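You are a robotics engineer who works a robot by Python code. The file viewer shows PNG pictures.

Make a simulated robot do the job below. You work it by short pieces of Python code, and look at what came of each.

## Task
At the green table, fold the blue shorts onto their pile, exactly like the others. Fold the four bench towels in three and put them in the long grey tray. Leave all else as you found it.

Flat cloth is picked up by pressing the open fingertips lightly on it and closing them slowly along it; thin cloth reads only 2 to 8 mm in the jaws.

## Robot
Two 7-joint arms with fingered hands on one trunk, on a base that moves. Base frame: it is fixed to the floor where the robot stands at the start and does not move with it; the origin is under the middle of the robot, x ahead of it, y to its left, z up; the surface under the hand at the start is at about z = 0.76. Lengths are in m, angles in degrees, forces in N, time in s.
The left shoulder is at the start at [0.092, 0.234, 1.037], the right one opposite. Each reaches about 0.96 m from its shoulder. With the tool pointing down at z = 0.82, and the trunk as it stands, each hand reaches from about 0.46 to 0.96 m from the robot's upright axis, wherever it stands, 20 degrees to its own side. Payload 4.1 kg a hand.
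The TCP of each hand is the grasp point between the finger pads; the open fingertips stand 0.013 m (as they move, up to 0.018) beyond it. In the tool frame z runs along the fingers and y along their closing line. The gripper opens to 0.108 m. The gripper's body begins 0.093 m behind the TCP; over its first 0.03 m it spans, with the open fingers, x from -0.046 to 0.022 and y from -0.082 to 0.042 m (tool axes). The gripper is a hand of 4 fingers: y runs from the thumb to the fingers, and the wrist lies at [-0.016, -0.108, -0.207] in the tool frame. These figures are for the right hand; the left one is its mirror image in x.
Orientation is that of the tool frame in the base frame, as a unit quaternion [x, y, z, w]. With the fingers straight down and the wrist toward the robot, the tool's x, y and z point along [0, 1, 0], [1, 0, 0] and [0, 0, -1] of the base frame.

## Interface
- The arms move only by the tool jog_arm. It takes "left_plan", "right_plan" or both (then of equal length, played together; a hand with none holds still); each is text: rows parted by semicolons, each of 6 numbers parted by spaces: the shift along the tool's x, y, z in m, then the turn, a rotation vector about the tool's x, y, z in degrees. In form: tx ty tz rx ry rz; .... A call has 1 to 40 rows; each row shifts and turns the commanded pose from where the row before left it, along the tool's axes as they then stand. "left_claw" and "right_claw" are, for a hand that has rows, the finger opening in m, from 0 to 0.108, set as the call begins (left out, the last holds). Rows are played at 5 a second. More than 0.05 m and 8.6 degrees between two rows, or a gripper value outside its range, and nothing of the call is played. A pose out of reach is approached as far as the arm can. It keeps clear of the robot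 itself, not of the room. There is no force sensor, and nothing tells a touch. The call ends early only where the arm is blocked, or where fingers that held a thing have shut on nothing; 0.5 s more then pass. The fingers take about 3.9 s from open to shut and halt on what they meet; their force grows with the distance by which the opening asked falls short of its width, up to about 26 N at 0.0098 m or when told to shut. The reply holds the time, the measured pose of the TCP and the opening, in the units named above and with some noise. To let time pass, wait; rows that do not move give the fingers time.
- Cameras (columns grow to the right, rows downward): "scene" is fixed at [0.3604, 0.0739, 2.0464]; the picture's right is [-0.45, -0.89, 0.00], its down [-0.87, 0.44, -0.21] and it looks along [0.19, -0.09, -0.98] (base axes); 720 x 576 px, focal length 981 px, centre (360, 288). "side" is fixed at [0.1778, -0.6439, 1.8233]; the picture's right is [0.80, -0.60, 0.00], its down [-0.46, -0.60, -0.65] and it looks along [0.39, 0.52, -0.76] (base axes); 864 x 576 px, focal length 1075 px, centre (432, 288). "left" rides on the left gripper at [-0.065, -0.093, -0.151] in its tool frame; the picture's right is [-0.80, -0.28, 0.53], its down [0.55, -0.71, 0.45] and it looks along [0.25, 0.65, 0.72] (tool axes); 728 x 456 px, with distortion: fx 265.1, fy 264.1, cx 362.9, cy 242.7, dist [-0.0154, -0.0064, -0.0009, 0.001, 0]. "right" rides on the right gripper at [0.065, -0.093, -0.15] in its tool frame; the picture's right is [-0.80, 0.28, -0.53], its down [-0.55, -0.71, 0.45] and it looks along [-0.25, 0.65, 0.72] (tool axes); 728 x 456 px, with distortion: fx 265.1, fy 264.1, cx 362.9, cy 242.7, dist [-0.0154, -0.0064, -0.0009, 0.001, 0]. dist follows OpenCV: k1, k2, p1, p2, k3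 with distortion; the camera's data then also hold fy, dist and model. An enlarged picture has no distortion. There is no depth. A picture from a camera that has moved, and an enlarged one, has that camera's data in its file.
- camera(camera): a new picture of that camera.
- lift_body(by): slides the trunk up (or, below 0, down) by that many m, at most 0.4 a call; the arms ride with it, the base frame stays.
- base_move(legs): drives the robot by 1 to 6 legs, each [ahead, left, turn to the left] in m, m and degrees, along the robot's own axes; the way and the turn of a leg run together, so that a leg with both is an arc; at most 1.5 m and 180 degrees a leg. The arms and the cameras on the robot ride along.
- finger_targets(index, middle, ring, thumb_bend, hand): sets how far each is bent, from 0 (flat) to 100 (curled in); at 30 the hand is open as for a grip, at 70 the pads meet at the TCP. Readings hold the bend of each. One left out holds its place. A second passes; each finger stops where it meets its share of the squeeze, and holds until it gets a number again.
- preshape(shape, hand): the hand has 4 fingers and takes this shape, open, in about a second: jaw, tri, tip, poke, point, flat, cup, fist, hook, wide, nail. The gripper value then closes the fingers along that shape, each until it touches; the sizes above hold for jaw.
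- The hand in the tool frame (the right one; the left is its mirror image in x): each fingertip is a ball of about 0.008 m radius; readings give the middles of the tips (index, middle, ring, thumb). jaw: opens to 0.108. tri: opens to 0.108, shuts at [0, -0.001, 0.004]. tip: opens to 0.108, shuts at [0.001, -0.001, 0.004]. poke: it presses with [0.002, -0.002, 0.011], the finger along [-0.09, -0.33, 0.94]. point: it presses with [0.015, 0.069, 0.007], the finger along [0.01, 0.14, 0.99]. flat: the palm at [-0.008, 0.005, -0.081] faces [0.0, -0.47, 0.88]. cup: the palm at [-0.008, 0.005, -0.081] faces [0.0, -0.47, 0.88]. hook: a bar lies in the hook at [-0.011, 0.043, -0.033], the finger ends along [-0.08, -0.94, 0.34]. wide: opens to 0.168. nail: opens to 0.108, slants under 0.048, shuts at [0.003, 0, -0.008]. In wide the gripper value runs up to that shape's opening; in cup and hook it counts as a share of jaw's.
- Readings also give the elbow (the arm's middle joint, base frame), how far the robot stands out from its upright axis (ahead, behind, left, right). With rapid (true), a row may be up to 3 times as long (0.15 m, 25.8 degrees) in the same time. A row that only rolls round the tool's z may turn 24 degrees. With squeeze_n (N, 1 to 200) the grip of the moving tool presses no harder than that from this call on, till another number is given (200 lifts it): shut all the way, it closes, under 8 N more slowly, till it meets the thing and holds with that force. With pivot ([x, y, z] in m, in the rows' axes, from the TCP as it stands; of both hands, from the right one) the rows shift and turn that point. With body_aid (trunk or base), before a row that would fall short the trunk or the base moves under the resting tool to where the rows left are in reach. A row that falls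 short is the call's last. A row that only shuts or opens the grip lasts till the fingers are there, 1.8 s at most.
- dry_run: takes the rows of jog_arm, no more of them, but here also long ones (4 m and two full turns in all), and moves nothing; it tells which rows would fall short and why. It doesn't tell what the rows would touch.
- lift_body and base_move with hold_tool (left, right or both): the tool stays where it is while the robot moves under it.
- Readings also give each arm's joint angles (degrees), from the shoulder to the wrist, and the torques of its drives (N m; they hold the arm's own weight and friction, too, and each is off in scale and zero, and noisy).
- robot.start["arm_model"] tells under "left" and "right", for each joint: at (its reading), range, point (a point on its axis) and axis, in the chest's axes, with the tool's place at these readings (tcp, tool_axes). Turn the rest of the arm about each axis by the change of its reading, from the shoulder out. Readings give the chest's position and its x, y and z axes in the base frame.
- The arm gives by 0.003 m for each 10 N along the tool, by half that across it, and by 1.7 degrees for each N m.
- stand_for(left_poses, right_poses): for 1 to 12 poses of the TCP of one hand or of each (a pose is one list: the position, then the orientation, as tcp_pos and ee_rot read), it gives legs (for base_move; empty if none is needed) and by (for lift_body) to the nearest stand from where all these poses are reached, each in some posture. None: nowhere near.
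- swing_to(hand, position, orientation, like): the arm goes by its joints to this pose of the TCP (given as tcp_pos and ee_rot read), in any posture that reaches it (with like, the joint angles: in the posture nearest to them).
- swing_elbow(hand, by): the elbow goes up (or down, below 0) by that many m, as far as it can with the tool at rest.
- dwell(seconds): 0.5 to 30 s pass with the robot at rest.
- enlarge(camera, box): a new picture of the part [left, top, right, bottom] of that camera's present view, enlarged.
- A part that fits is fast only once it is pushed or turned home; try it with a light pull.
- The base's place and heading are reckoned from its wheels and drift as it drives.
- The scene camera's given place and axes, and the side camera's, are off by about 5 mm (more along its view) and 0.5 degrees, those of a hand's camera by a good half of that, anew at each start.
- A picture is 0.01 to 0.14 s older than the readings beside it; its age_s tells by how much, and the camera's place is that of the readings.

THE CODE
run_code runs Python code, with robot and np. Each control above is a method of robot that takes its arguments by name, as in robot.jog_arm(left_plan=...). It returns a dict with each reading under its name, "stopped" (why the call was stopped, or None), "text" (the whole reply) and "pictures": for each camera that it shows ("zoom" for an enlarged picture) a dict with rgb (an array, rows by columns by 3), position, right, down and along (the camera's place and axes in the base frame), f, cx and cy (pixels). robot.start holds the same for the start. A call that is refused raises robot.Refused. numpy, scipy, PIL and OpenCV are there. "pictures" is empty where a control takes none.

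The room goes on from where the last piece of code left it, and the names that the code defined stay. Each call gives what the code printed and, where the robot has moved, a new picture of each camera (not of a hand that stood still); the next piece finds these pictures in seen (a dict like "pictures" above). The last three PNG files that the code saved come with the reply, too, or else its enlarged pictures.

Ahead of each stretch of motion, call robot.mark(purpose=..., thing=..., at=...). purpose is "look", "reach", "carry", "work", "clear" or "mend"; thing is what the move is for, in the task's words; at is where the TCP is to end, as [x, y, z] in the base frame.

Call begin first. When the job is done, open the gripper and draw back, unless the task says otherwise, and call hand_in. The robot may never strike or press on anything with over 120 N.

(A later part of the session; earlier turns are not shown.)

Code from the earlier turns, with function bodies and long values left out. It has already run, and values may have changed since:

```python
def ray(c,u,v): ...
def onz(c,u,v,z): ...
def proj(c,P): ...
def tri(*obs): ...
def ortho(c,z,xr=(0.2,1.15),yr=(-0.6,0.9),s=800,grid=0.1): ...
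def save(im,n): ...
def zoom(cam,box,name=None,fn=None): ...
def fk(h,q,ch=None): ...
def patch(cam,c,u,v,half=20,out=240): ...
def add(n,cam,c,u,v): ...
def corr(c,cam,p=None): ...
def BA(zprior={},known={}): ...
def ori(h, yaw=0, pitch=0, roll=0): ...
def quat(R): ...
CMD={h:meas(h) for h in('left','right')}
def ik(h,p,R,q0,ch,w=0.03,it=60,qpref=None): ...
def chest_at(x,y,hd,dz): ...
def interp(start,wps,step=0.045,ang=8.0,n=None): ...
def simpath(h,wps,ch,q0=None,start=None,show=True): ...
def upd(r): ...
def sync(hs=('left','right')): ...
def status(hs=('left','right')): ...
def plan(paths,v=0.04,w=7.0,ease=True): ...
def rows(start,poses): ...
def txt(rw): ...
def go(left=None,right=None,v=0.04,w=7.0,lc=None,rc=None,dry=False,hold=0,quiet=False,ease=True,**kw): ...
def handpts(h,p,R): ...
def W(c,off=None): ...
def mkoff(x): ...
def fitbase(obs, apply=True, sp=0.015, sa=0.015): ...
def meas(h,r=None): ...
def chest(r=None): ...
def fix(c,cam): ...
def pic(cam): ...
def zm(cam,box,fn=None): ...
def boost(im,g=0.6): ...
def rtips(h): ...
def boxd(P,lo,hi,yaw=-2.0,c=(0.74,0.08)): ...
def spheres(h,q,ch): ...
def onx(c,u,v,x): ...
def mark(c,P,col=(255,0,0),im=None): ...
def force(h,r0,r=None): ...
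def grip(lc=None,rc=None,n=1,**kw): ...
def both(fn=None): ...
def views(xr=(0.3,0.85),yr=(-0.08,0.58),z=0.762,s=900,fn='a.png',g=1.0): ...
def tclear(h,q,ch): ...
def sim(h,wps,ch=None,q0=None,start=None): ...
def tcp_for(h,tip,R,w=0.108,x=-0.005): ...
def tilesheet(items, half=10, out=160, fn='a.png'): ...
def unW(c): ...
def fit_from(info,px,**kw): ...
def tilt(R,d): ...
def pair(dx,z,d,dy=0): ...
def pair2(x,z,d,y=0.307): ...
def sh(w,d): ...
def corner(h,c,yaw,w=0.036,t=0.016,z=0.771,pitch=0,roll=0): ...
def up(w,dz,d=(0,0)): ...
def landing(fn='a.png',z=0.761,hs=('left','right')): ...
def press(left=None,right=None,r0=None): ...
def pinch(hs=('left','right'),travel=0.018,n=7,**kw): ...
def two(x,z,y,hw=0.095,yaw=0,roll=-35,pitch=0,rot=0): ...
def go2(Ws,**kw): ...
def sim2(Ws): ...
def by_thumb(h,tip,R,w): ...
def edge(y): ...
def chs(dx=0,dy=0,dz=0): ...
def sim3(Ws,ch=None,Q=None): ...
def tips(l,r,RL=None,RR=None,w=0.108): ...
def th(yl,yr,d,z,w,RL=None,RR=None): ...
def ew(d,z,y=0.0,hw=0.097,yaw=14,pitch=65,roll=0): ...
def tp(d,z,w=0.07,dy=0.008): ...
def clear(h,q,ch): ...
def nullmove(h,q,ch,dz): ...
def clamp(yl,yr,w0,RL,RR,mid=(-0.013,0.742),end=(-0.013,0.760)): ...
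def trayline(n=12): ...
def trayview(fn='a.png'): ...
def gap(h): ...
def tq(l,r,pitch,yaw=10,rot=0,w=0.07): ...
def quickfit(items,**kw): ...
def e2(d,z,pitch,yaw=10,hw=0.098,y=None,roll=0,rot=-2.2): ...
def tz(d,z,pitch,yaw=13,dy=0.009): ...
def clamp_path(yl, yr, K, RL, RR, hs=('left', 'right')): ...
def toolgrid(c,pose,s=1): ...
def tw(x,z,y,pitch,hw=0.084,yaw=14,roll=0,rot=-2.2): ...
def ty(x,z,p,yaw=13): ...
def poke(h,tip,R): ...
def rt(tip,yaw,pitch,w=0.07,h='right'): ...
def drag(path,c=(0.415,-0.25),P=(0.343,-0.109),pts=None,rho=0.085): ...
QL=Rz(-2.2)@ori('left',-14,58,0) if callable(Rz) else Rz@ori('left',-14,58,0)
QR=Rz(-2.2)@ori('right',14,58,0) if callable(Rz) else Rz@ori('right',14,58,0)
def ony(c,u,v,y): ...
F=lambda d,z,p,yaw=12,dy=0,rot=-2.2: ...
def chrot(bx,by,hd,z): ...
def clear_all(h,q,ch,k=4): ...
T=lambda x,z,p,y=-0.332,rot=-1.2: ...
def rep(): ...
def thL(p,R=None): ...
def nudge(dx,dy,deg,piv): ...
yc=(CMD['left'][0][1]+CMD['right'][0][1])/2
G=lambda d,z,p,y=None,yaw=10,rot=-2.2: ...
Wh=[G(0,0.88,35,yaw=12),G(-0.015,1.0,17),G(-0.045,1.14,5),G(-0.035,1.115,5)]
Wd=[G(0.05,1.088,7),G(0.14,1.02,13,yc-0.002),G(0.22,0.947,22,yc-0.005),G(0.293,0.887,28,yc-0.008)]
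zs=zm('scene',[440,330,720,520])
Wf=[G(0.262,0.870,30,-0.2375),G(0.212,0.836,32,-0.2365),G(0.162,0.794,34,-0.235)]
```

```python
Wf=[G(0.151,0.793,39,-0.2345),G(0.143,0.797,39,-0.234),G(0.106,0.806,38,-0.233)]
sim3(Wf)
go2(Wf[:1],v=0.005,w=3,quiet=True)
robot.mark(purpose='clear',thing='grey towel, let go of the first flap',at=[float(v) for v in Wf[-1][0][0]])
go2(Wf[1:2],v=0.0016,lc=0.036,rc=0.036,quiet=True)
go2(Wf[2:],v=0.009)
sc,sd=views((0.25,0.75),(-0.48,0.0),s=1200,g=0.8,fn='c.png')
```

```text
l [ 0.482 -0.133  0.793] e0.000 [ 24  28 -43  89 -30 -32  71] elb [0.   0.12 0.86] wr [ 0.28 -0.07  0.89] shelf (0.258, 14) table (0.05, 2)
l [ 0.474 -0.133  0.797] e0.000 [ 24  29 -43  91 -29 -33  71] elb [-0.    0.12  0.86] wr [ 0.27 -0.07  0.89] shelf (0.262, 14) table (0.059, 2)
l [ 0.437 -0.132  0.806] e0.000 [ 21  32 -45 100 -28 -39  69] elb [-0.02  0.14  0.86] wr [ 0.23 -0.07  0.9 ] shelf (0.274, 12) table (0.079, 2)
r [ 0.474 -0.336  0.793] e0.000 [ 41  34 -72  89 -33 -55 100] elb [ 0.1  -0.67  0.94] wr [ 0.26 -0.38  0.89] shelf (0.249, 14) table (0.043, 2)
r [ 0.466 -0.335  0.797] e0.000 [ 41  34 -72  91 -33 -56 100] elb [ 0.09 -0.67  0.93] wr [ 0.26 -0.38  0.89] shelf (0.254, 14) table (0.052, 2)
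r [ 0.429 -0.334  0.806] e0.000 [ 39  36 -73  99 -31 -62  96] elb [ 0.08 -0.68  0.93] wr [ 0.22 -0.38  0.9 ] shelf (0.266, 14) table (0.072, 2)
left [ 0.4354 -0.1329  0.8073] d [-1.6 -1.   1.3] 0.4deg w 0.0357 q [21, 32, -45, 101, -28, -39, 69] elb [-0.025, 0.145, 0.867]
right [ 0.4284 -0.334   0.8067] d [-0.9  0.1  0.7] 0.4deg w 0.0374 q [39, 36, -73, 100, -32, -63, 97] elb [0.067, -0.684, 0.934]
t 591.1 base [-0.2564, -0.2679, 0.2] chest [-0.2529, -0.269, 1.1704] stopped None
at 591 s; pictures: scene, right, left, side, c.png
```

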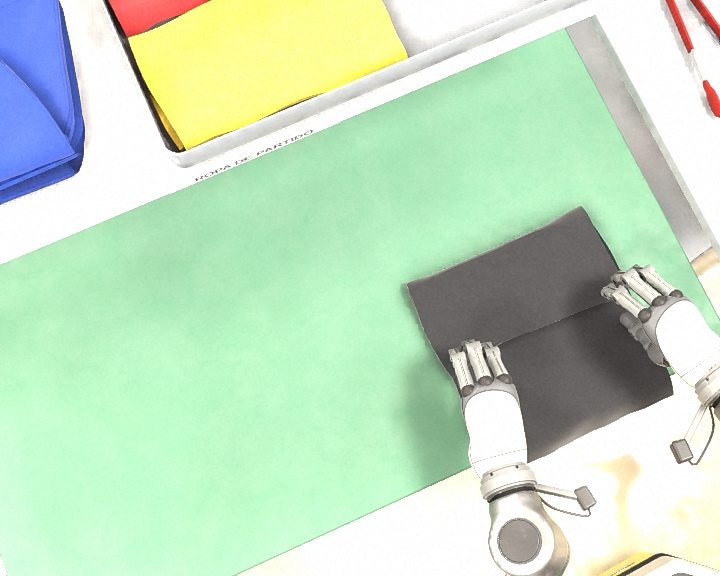

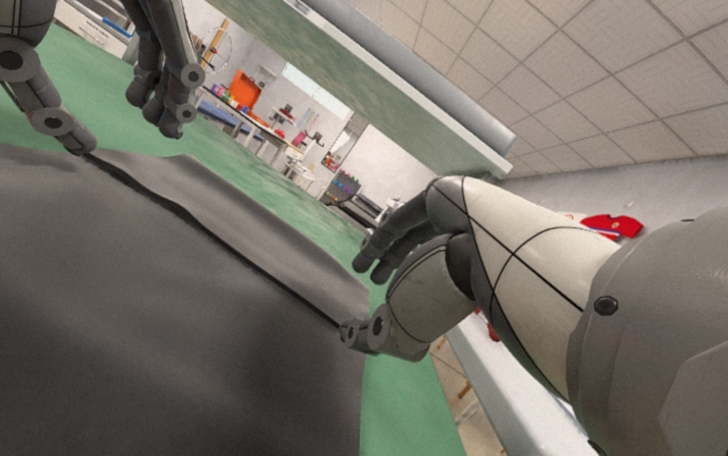

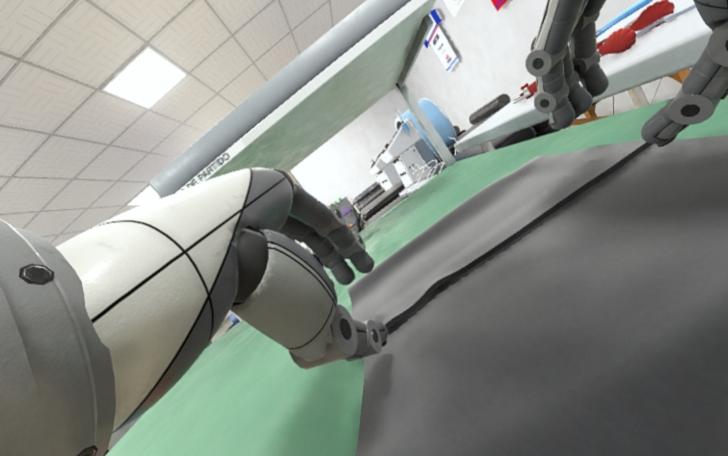

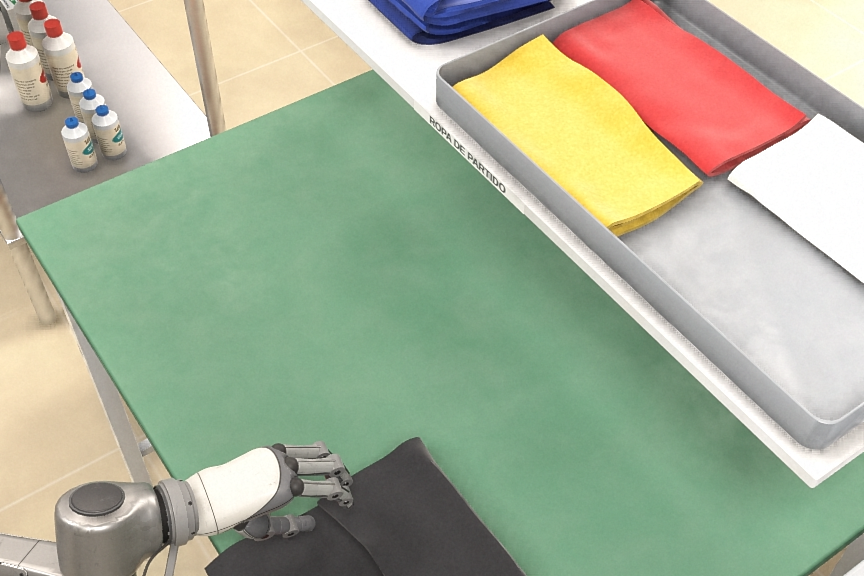

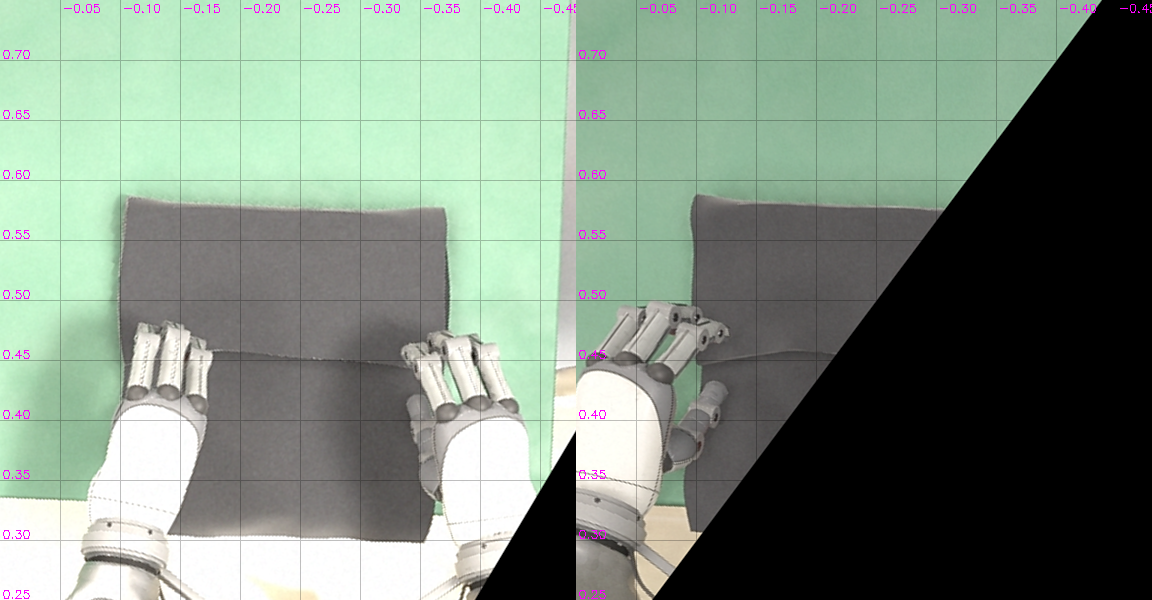

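```python
yL,yR=-0.090-0.034,-0.362+0.034; yc=(yL+yR)/2
Wa=[e2(0.04,0.822,42,yaw=12,y=-0.23,hw=0.1),e2(-0.03,0.795,52,yaw=14,hw=0.099),th(yL,yR,-0.058,0.724,0.07,QL,QR),th(yL,yR,-0.036,0.713,0.07,QL,QR),th(yL,yR,-0.010,0.714,0.07,QL,QR)]
robot.mark(purpose='reach',thing='grey towel, near edge',at=[float(v) for v in Wa[-1][0][0]])
r=upd(robot.swing_elbow(hand='left',by=0.09))
Qa=sim3(Wa)
go2(Wa,v=[0.028,0.028,0.018,0.012,0.01],w=6,lc=0.07,rc=0.07)
zr=zm('right',[20,60,260,250]); zl=zm('left',[488,40,728,230])
save(boost(zr['rgb'],0.7),'a.png'); save(boost(zl['rgb'],0.7),'b.png')
```

```text
l [ 0.371 -0.13   0.822] e0.000 [ 31  50 -70 109 -43 -50 102] elb [0.01 0.23 0.96] wr [ 0.16 -0.06  0.9 ] shelf (0.295, 12) table (0.107, 2)
l [ 0.301 -0.127  0.795] e0.000 [ 19  50 -69 107 -71 -50 118] elb [-0.06  0.24  0.93] wr [ 0.09 -0.05  0.84] shelf (0.347, 12) table (0.143, 3)
l [ 0.292 -0.132  0.762] e0.000 [ 17  47 -70  99 -85 -53 130] elb [-0.07  0.22  0.91] wr [ 0.07 -0.05  0.78] shelf (0.417, 12) table (0.141, 18)
l [ 0.314 -0.132  0.751] e0.000 [ 19  45 -69  94 -86 -52 133] elb [-0.05  0.21  0.9 ] wr [ 0.1  -0.05  0.77] shelf (0.416, 12) table (0.118, 18)
l [ 0.34  -0.132  0.752] e0.000 [ 22  45 -69  91 -85 -51 135] elb [-0.04  0.21  0.91] wr [ 0.12 -0.05  0.77] shelf (0.394, 12) table (0.103, 18)
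r [ 0.363 -0.33   0.822] e0.000 [ 34  39 -75 109 -40 -67  97] elb [ 0.05 -0.7   0.92] wr [ 0.15 -0.38  0.9 ] shelf (0.287, 12) table (0.108, 3)
r [ 0.294 -0.325  0.795] e0.000 [ 26  38 -80 107 -63 -69 107] elb [ 0.01 -0.71  0.89] wr [ 0.07 -0.39  0.84] shelf (0.339, 12) table (0.144, 3)
r [ 0.285 -0.322  0.762] e0.000 [ 24  36 -82  98 -74 -70 117] elb [-0.01 -0.7   0.88] wr [ 0.06 -0.39  0.78] shelf (0.409, 12) table (0.142, 18)
r [ 0.307 -0.322  0.751] e0.000 [ 26  35 -81  93 -74 -69 120] elb [ 0.01 -0.69  0.88] wr [ 0.08 -0.39  0.77] shelf (0.408, 12) table (0.119, 18)
r [ 0.333 -0.322  0.752] e0.000 [ 28  34 -80  91 -72 -67 121] elb [ 0.02 -0.68  0.88] wr [ 0.11 -0.39  0.77] shelf (0.386, 12) table (0.104, 18)
left [ 0.3386 -0.1325  0.7531] d [-1.6 -0.9  1. ] 0.2deg w 0.0712 q [22, 45, -69, 92, -85, -51, 134] elb [-0.038, 0.21, 0.908]
right [ 0.3322 -0.3216  0.7528] d [-0.8  0.3  0.7] 0.2deg w 0.0688 q [28, 34, -81, 91, -72, -68, 121] elb [0.003, -0.684, 0.883]
t 595.2 base [-0.2565, -0.2679, 0.2] chest [-0.2536, -0.2688, 1.1702] stopped None
at 595 s; pictures: scene, right, left, side, a.png, b.png
```

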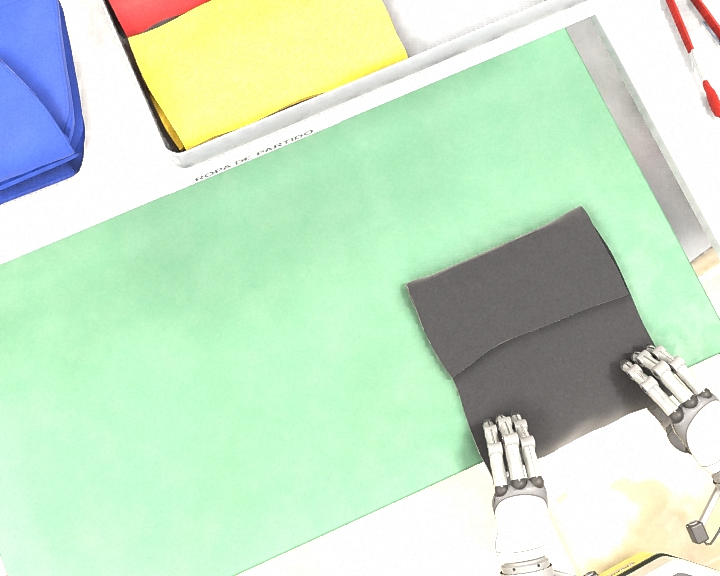

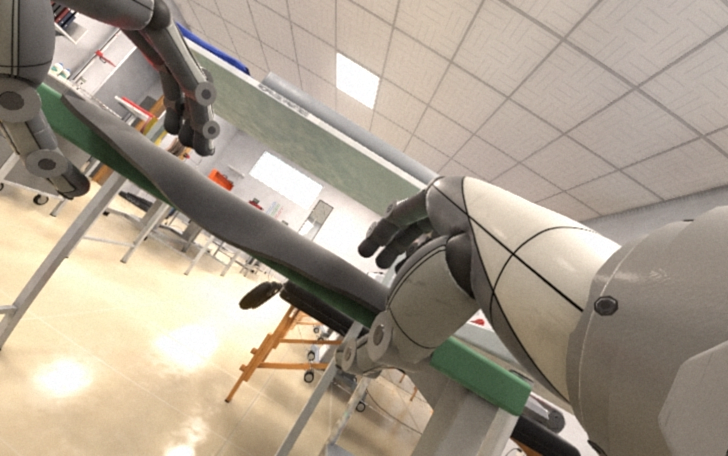

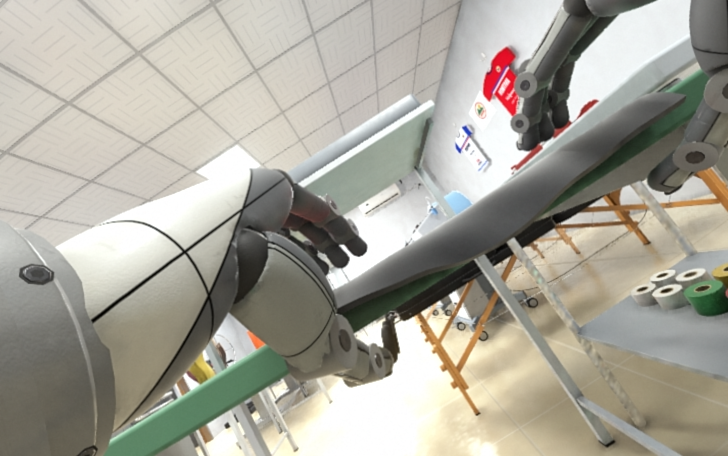

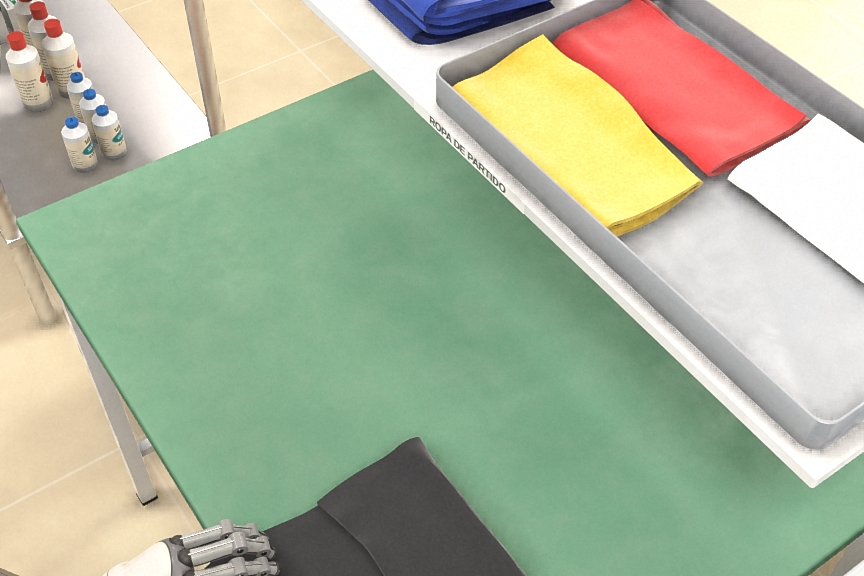

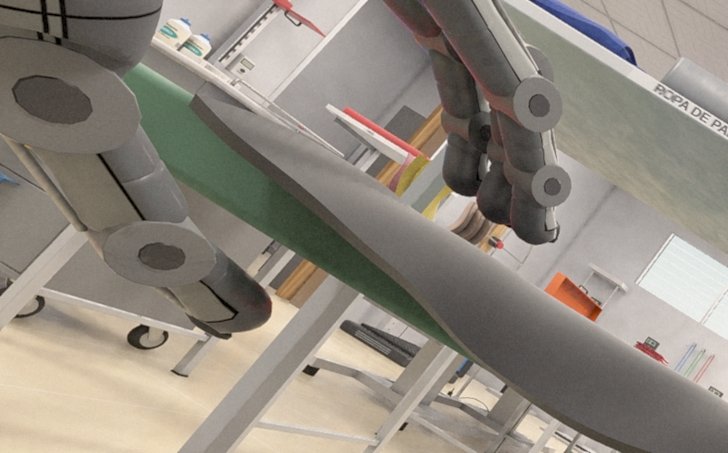

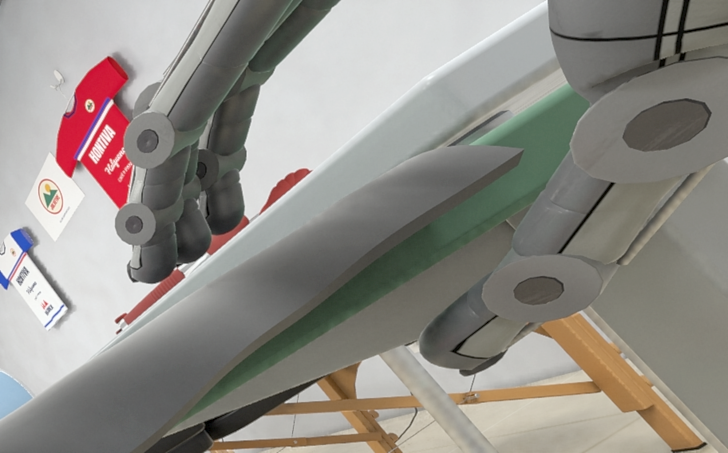

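```python
clamp_path(yL,yR,[(0.07,-0.010,0.714),(0.052,-0.012,0.728),(0.033,-0.012,0.743),(0,-0.011,0.7585)],QL,QR)
zr=zm('right',[20,60,260,250]); zl=zm('left',[488,30,728,220])
save(boost(zr['rgb'],0.7),'a.png'); save(boost(zl['rgb'],0.7),'b.png')
sc,sd=views((0.25,0.65),(-0.45,0.0),s=1400,g=0.8,fn='c.png')
```

```text
left w 0.0 [70.0, 70.0, 71.0, 69.0] d [-2.4 -0.4  3.2] [[-0.009, 0.001, 0.005], [0.013, 0.006, 0.006], [0.028, 0.001, 0.001], [0.001, -0.012, 0.004]] None 598.4
right w 0.0 [66.0, 70.0, 71.0, 70.0] d [-0.8 -0.1  3.1] [[0.009, 0.007, 0.006], [-0.01, 0.004, 0.004], [-0.028, 0.002, 0.001], [-0.0, -0.011, 0.004]] None 598.4
at 599 s; pictures: scene, right, left, side, a.png, b.png, c.png
```

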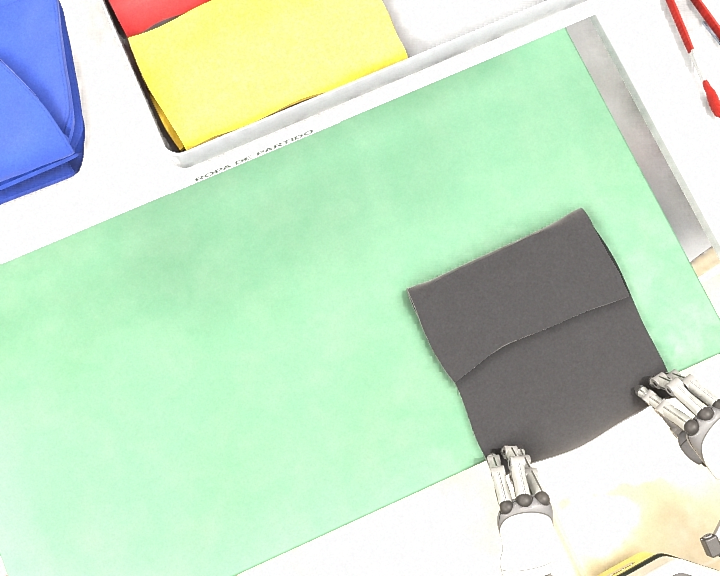

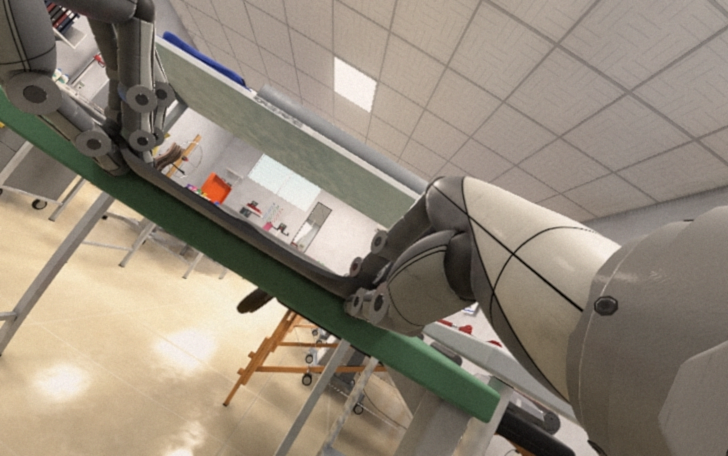

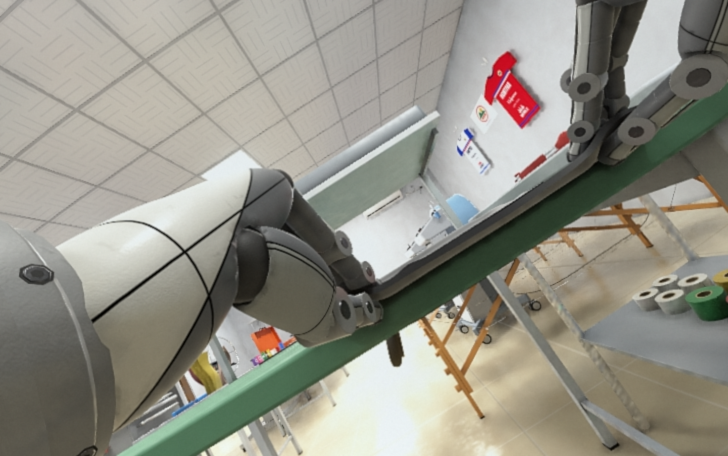

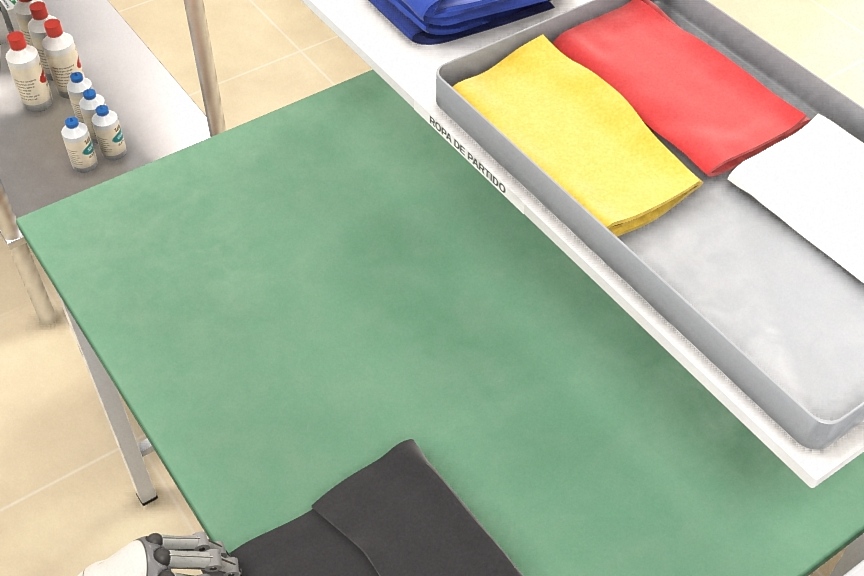

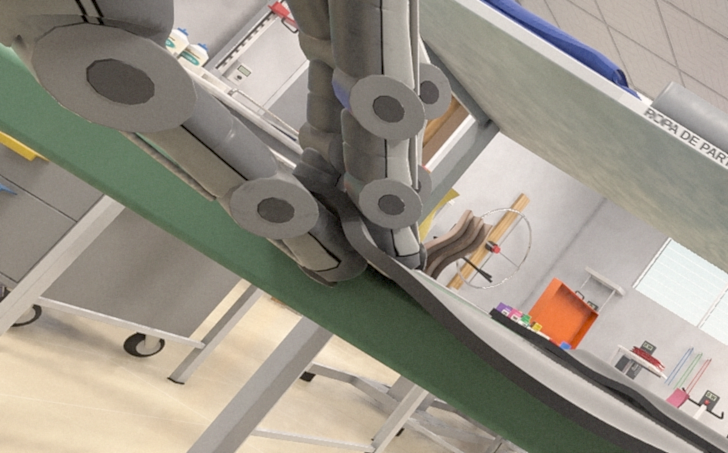

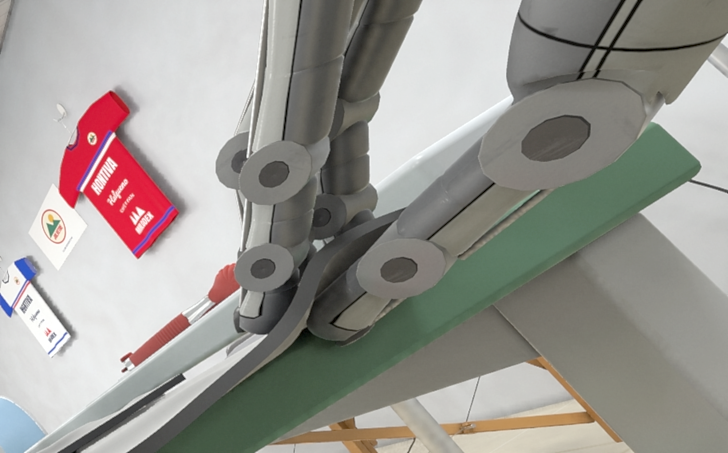

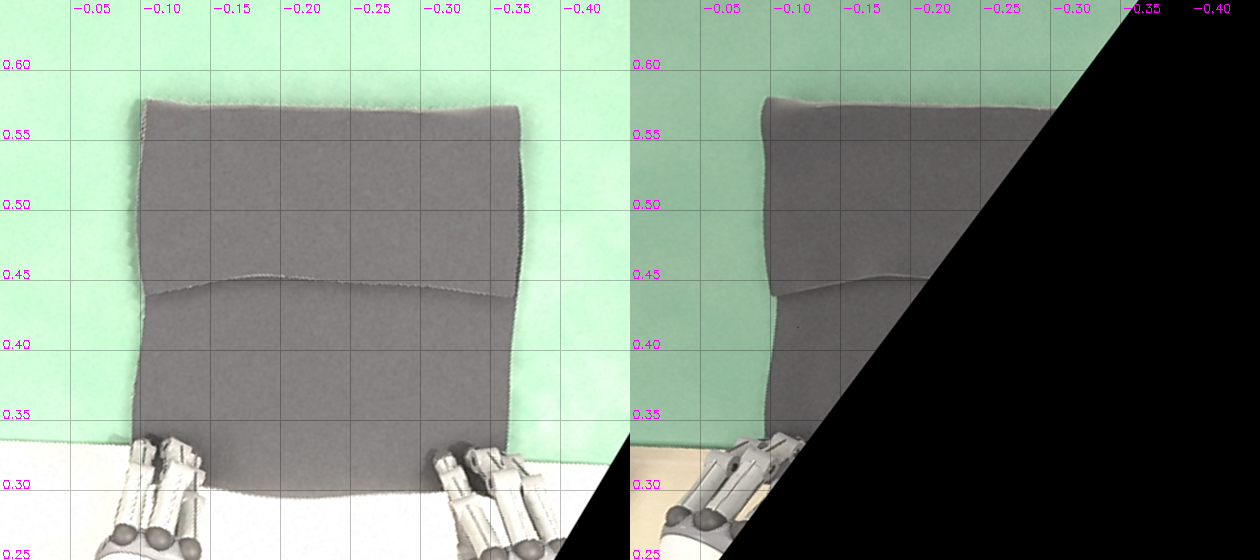

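```python
hw=(CMD['left'][0][1]-CMD['right'][0][1])/2; yc=(CMD['left'][0][1]+CMD['right'][0][1])/2; print(hw,yc)
F=lambda d,z,p,yaw=12,dy=0,rot=-2.2: e2(d,z,p,yaw=yaw,hw=hw,y=yc+dy,rot=rot)
W2=[F(-0.045,0.805,50,14,0.0),F(-0.114,0.851,34,12,0.001)]
robot.mark(purpose='work',thing='grey towel, second fold',at=[float(v) for v in F(0.07,0.806,-25)[0][0]])
go2(W2,v=0.013,w=5)
zr=zm('right',[20,60,260,250]); zl=zm('left',[488,30,728,220])
save(boost(zr['rgb'],0.7),'a.png'); save(boost(zl['rgb'],0.7),'b.png')
sc,sd=views((0.18,0.55),(-0.45,0.0),s=1400,g=0.8,fn='c.png')
```

```text
0.09965103283531493 -0.2260445686708247
left [ 0.2154 -0.1255  0.8518] d [-1.9 -0.1  0.8] 0.4deg w 0.0 q [19, 56, -73, 138, -39, -67, 87] elb [-0.066, 0.266, 0.956]
right [ 0.2092 -0.3235  0.8519] d [-0.4  1.1  0.9] 0.4deg w 0.0 q [24, 35, -80, 134, -41, -88, 79] elb [-0.022, -0.694, 0.876]
t 601.8 base [-0.2564, -0.2679, 0.2] chest [-0.2543, -0.2685, 1.1708] stopped None
at 602 s; pictures: scene, right, left, side, a.png, b.png, c.png
```

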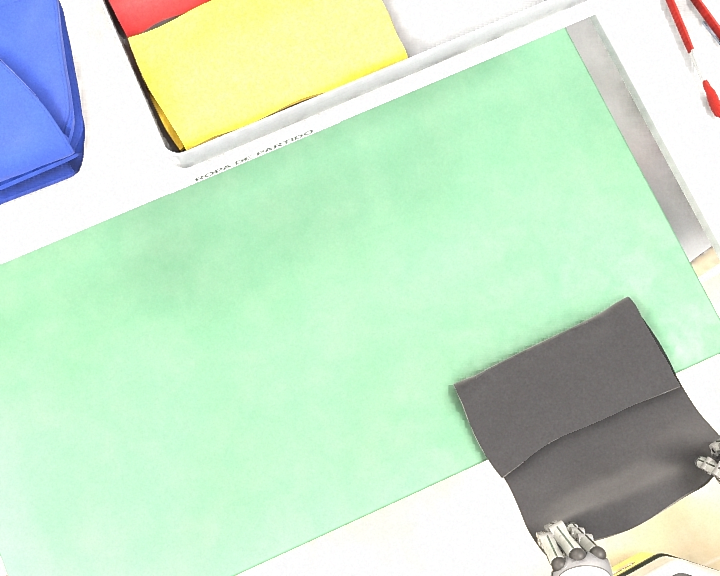

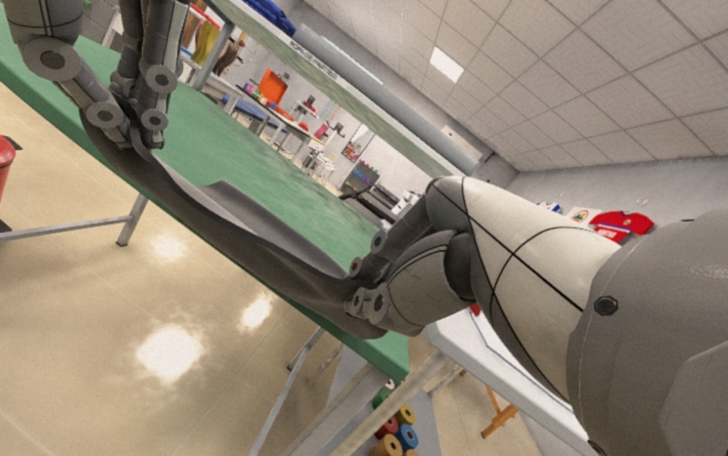

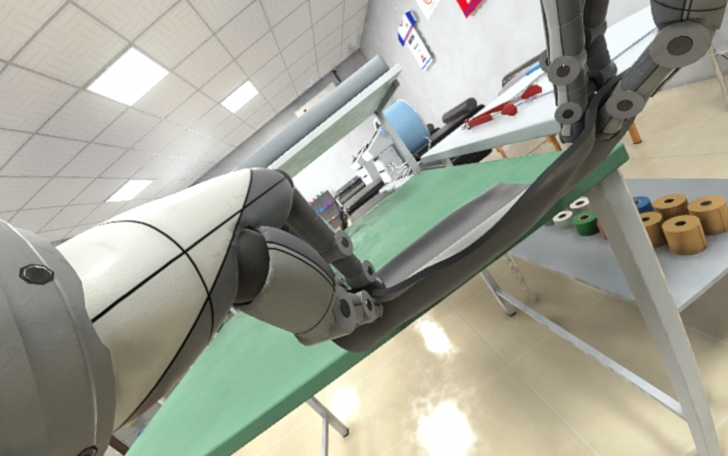

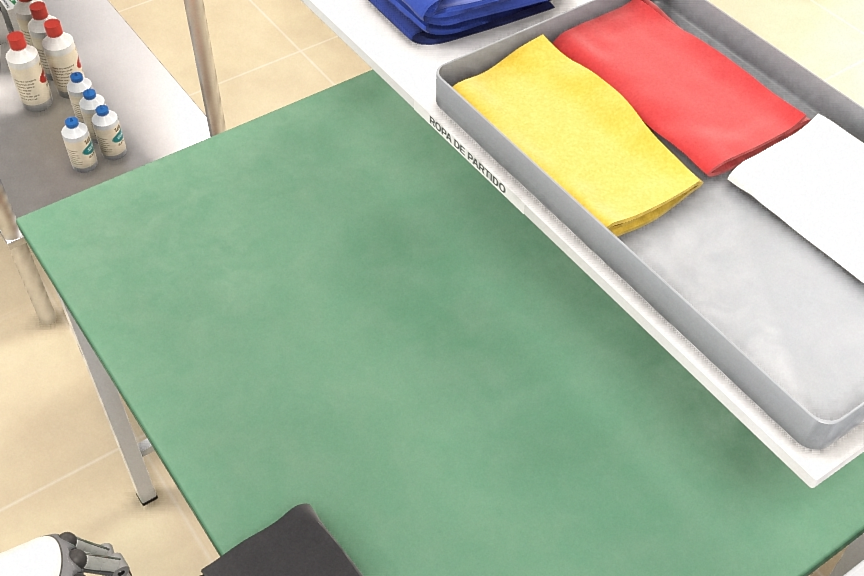

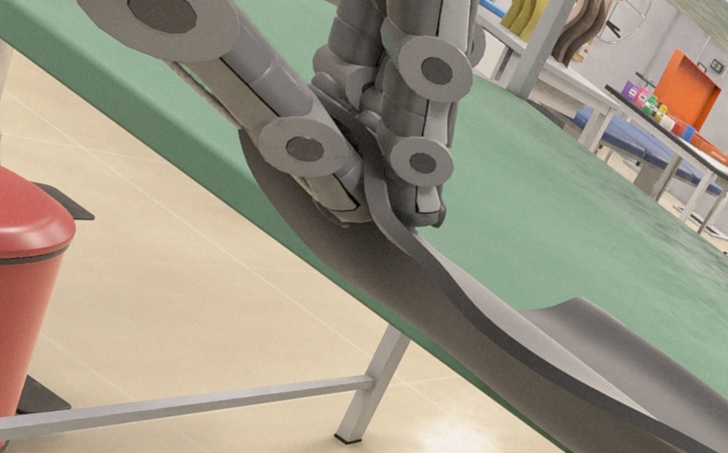

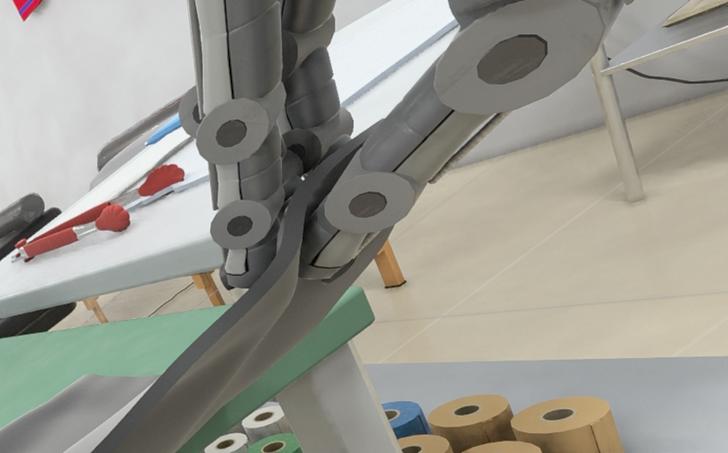

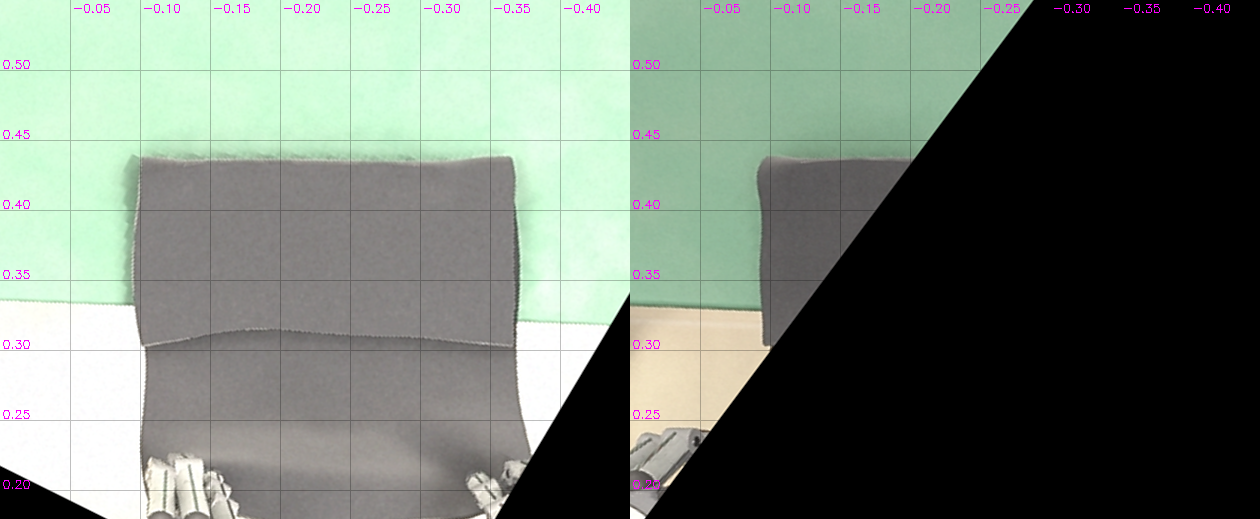

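```python
W3=[F(-0.078,0.870,25,12,0.0,-1.8),F(-0.031,0.879,11,11,-0.002,-1.0),F(0.030,0.861,-8,10,-0.004,0),F(0.071,0.806,-25,10,-0.005,0.5)]
sim3(W3)
go2(W3,v=[0.012,0.015,0.016,0.013],w=5)
sc,sd=views((0.22,0.55),(-0.45,0.0),s=1400,g=0.8,fn='c.png')
```

```text
l [ 0.253 -0.126  0.87 ] e0.000 [ 30  56 -71 139 -16 -73  81] elb [-0.01  0.26  0.98] wr [ 0.08 -0.07  1.01] shelf (0.417, 12) table (0.244, 18)
l [ 0.298 -0.128  0.879] e0.000 [ 44  55 -68 136  13 -77  78] elb [0.06 0.24 1.03] wr [ 0.16 -0.08  1.06] shelf (0.368, 14) table (0.237, 18)
l [ 0.357 -0.13   0.861] e0.000 [ 57  51 -67 119  44 -78  69] elb [0.12 0.2  1.07] wr [ 0.28 -0.1   1.08] shelf (0.311, 14) table (0.206, 17)
l [ 0.397 -0.131  0.806] e0.000 [ 62  41 -69  95  63 -78  55] elb [0.16 0.14 1.07] wr [ 0.39 -0.11  1.04] shelf (0.277, 0) table (0.13, 17)
r [ 0.246 -0.326  0.87 ] e0.000 [ 30  36 -71 136 -21 -91  75] elb [ 0.03 -0.69  0.9 ] wr [ 0.07 -0.37  1.01] shelf (0.407, 12) table (0.244, 18)
r [ 0.295 -0.328  0.879] e0.000 [ 39  35 -61 132   7 -94  71] elb [ 0.09 -0.68  0.94] wr [ 0.15 -0.37  1.06] shelf (0.353, 14) table (0.237, 18)
r [ 0.357 -0.33   0.861] e0.000 [ 49  33 -54 115  35 -94  64] elb [ 0.14 -0.65  0.98] wr [ 0.28 -0.36  1.08] shelf (0.293, 14) table (0.206, 17)
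r [ 0.399 -0.331  0.806] e0.000 [ 55  27 -54  90  50 -91  52] elb [ 0.16 -0.6   1.  ] wr [ 0.39 -0.35  1.04] shelf (0.258, 0) table (0.13, 17)
left [ 0.3957 -0.1325  0.8066] d [-1.7 -1.1  0.6] 0.3deg w 0.0 q [61, 41, -67, 97, 62, -79, 56] elb [0.154, 0.139, 1.062]
right [ 0.3984 -0.3299  0.807 ] d [-0.7  0.8  1. ] 0.3deg w 0.0 q [54, 26, -52, 91, 49, -94, 52] elb [0.148, -0.602, 0.987]
t 605.9 base [-0.2564, -0.2679, 0.2] chest [-0.2515, -0.2688, 1.17] stopped None
at 606 s; pictures: scene, right, left, side, c.png
```

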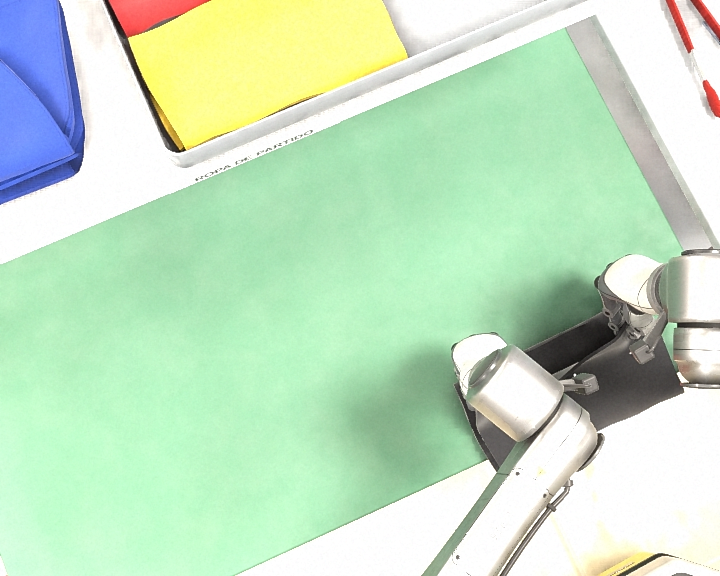

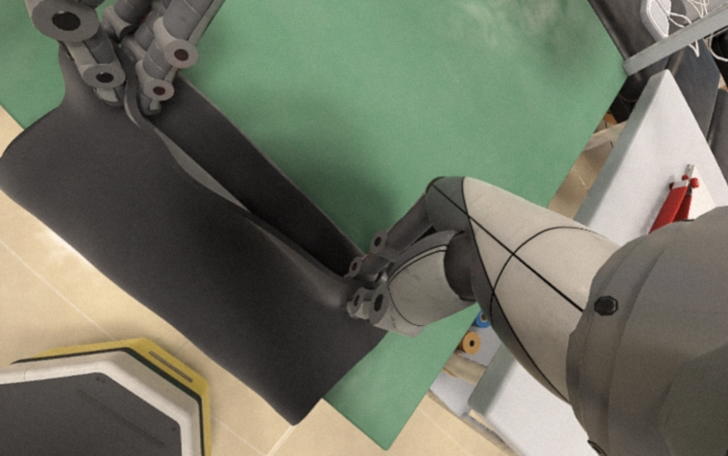

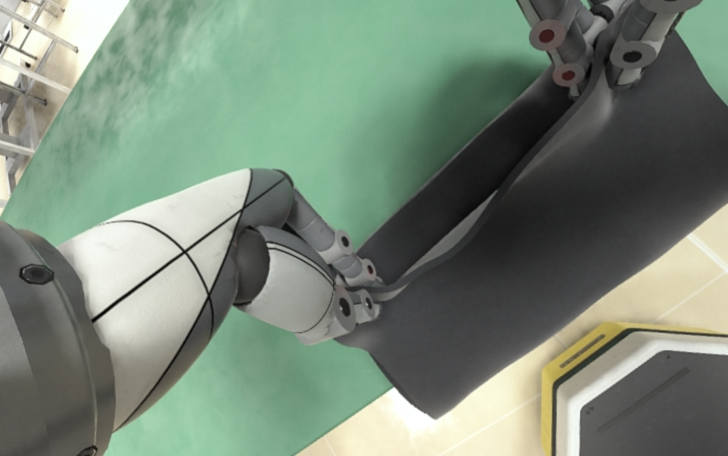

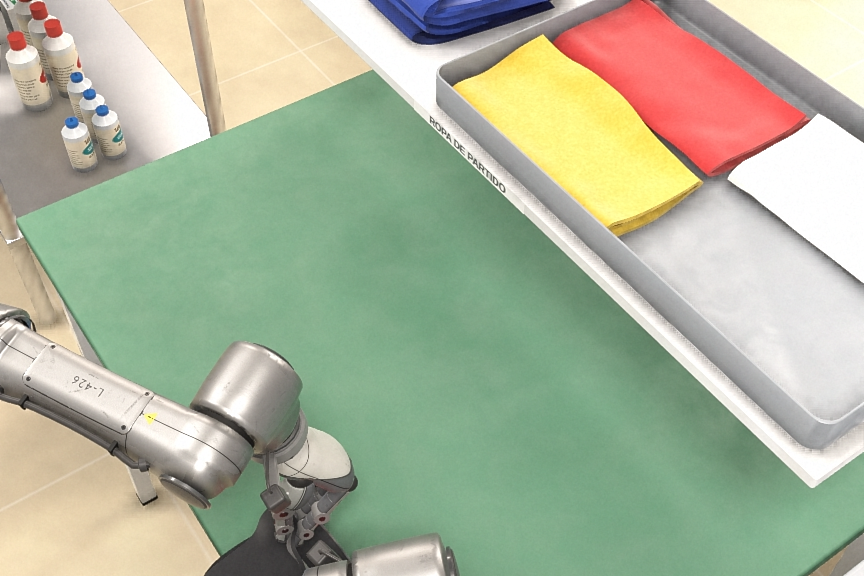

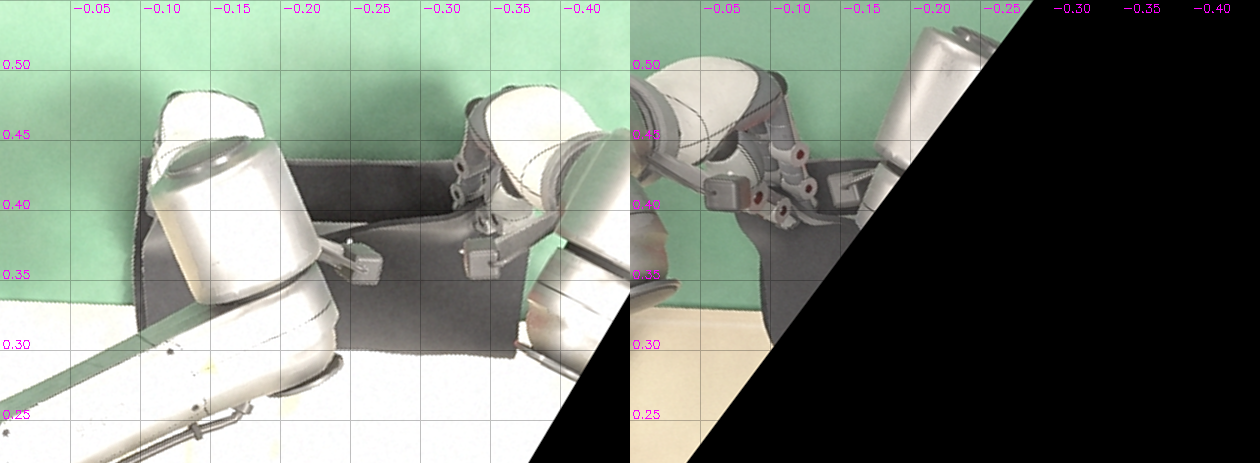

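```python
robot.mark(purpose='clear',thing='grey towel, let go of the second flap',at=[float(v) for v in F(0.0,0.858,20)[0][0]])
go2([F(0.079,0.806,-23,10,-0.005,0.5)],v=0.0014,lc=0.04,rc=0.04,quiet=True)
go2([F(0.104,0.817,-17,10,-0.005,0.3),F(0.096,0.850,-5,10,-0.005,0),F(0.0,0.858,20,11,-0.005,-1)],v=[0.009,0.014,0.024],w=6)
sc,sd=views((0.22,0.55),(-0.45,0.0),s=1400,g=0.8,fn='c.png')
zs=zm('scene',[430,270,720,500]); save(boost(zs['rgb'],0.8),'a.png')
```

```text
left [ 0.3275 -0.1324  0.8588] d [-1.5 -1.   0.8] 0.0deg w 0.0405 q [37, 53, -67, 130, -2, -70, 78] elb [0.037, 0.233, 0.991]
right [ 0.3255 -0.3303  0.859 ] d [0.  0.4 1. ] 0.3deg w 0.0409 q [34, 35, -62, 126, -7, -84, 70] elb [0.045, -0.682, 0.912]
t 610.4 base [-0.2564, -0.2679, 0.2] chest [-0.2526, -0.2688, 1.17] stopped None
at 610 s; pictures: scene, right, left, side, c.png, a.png
```

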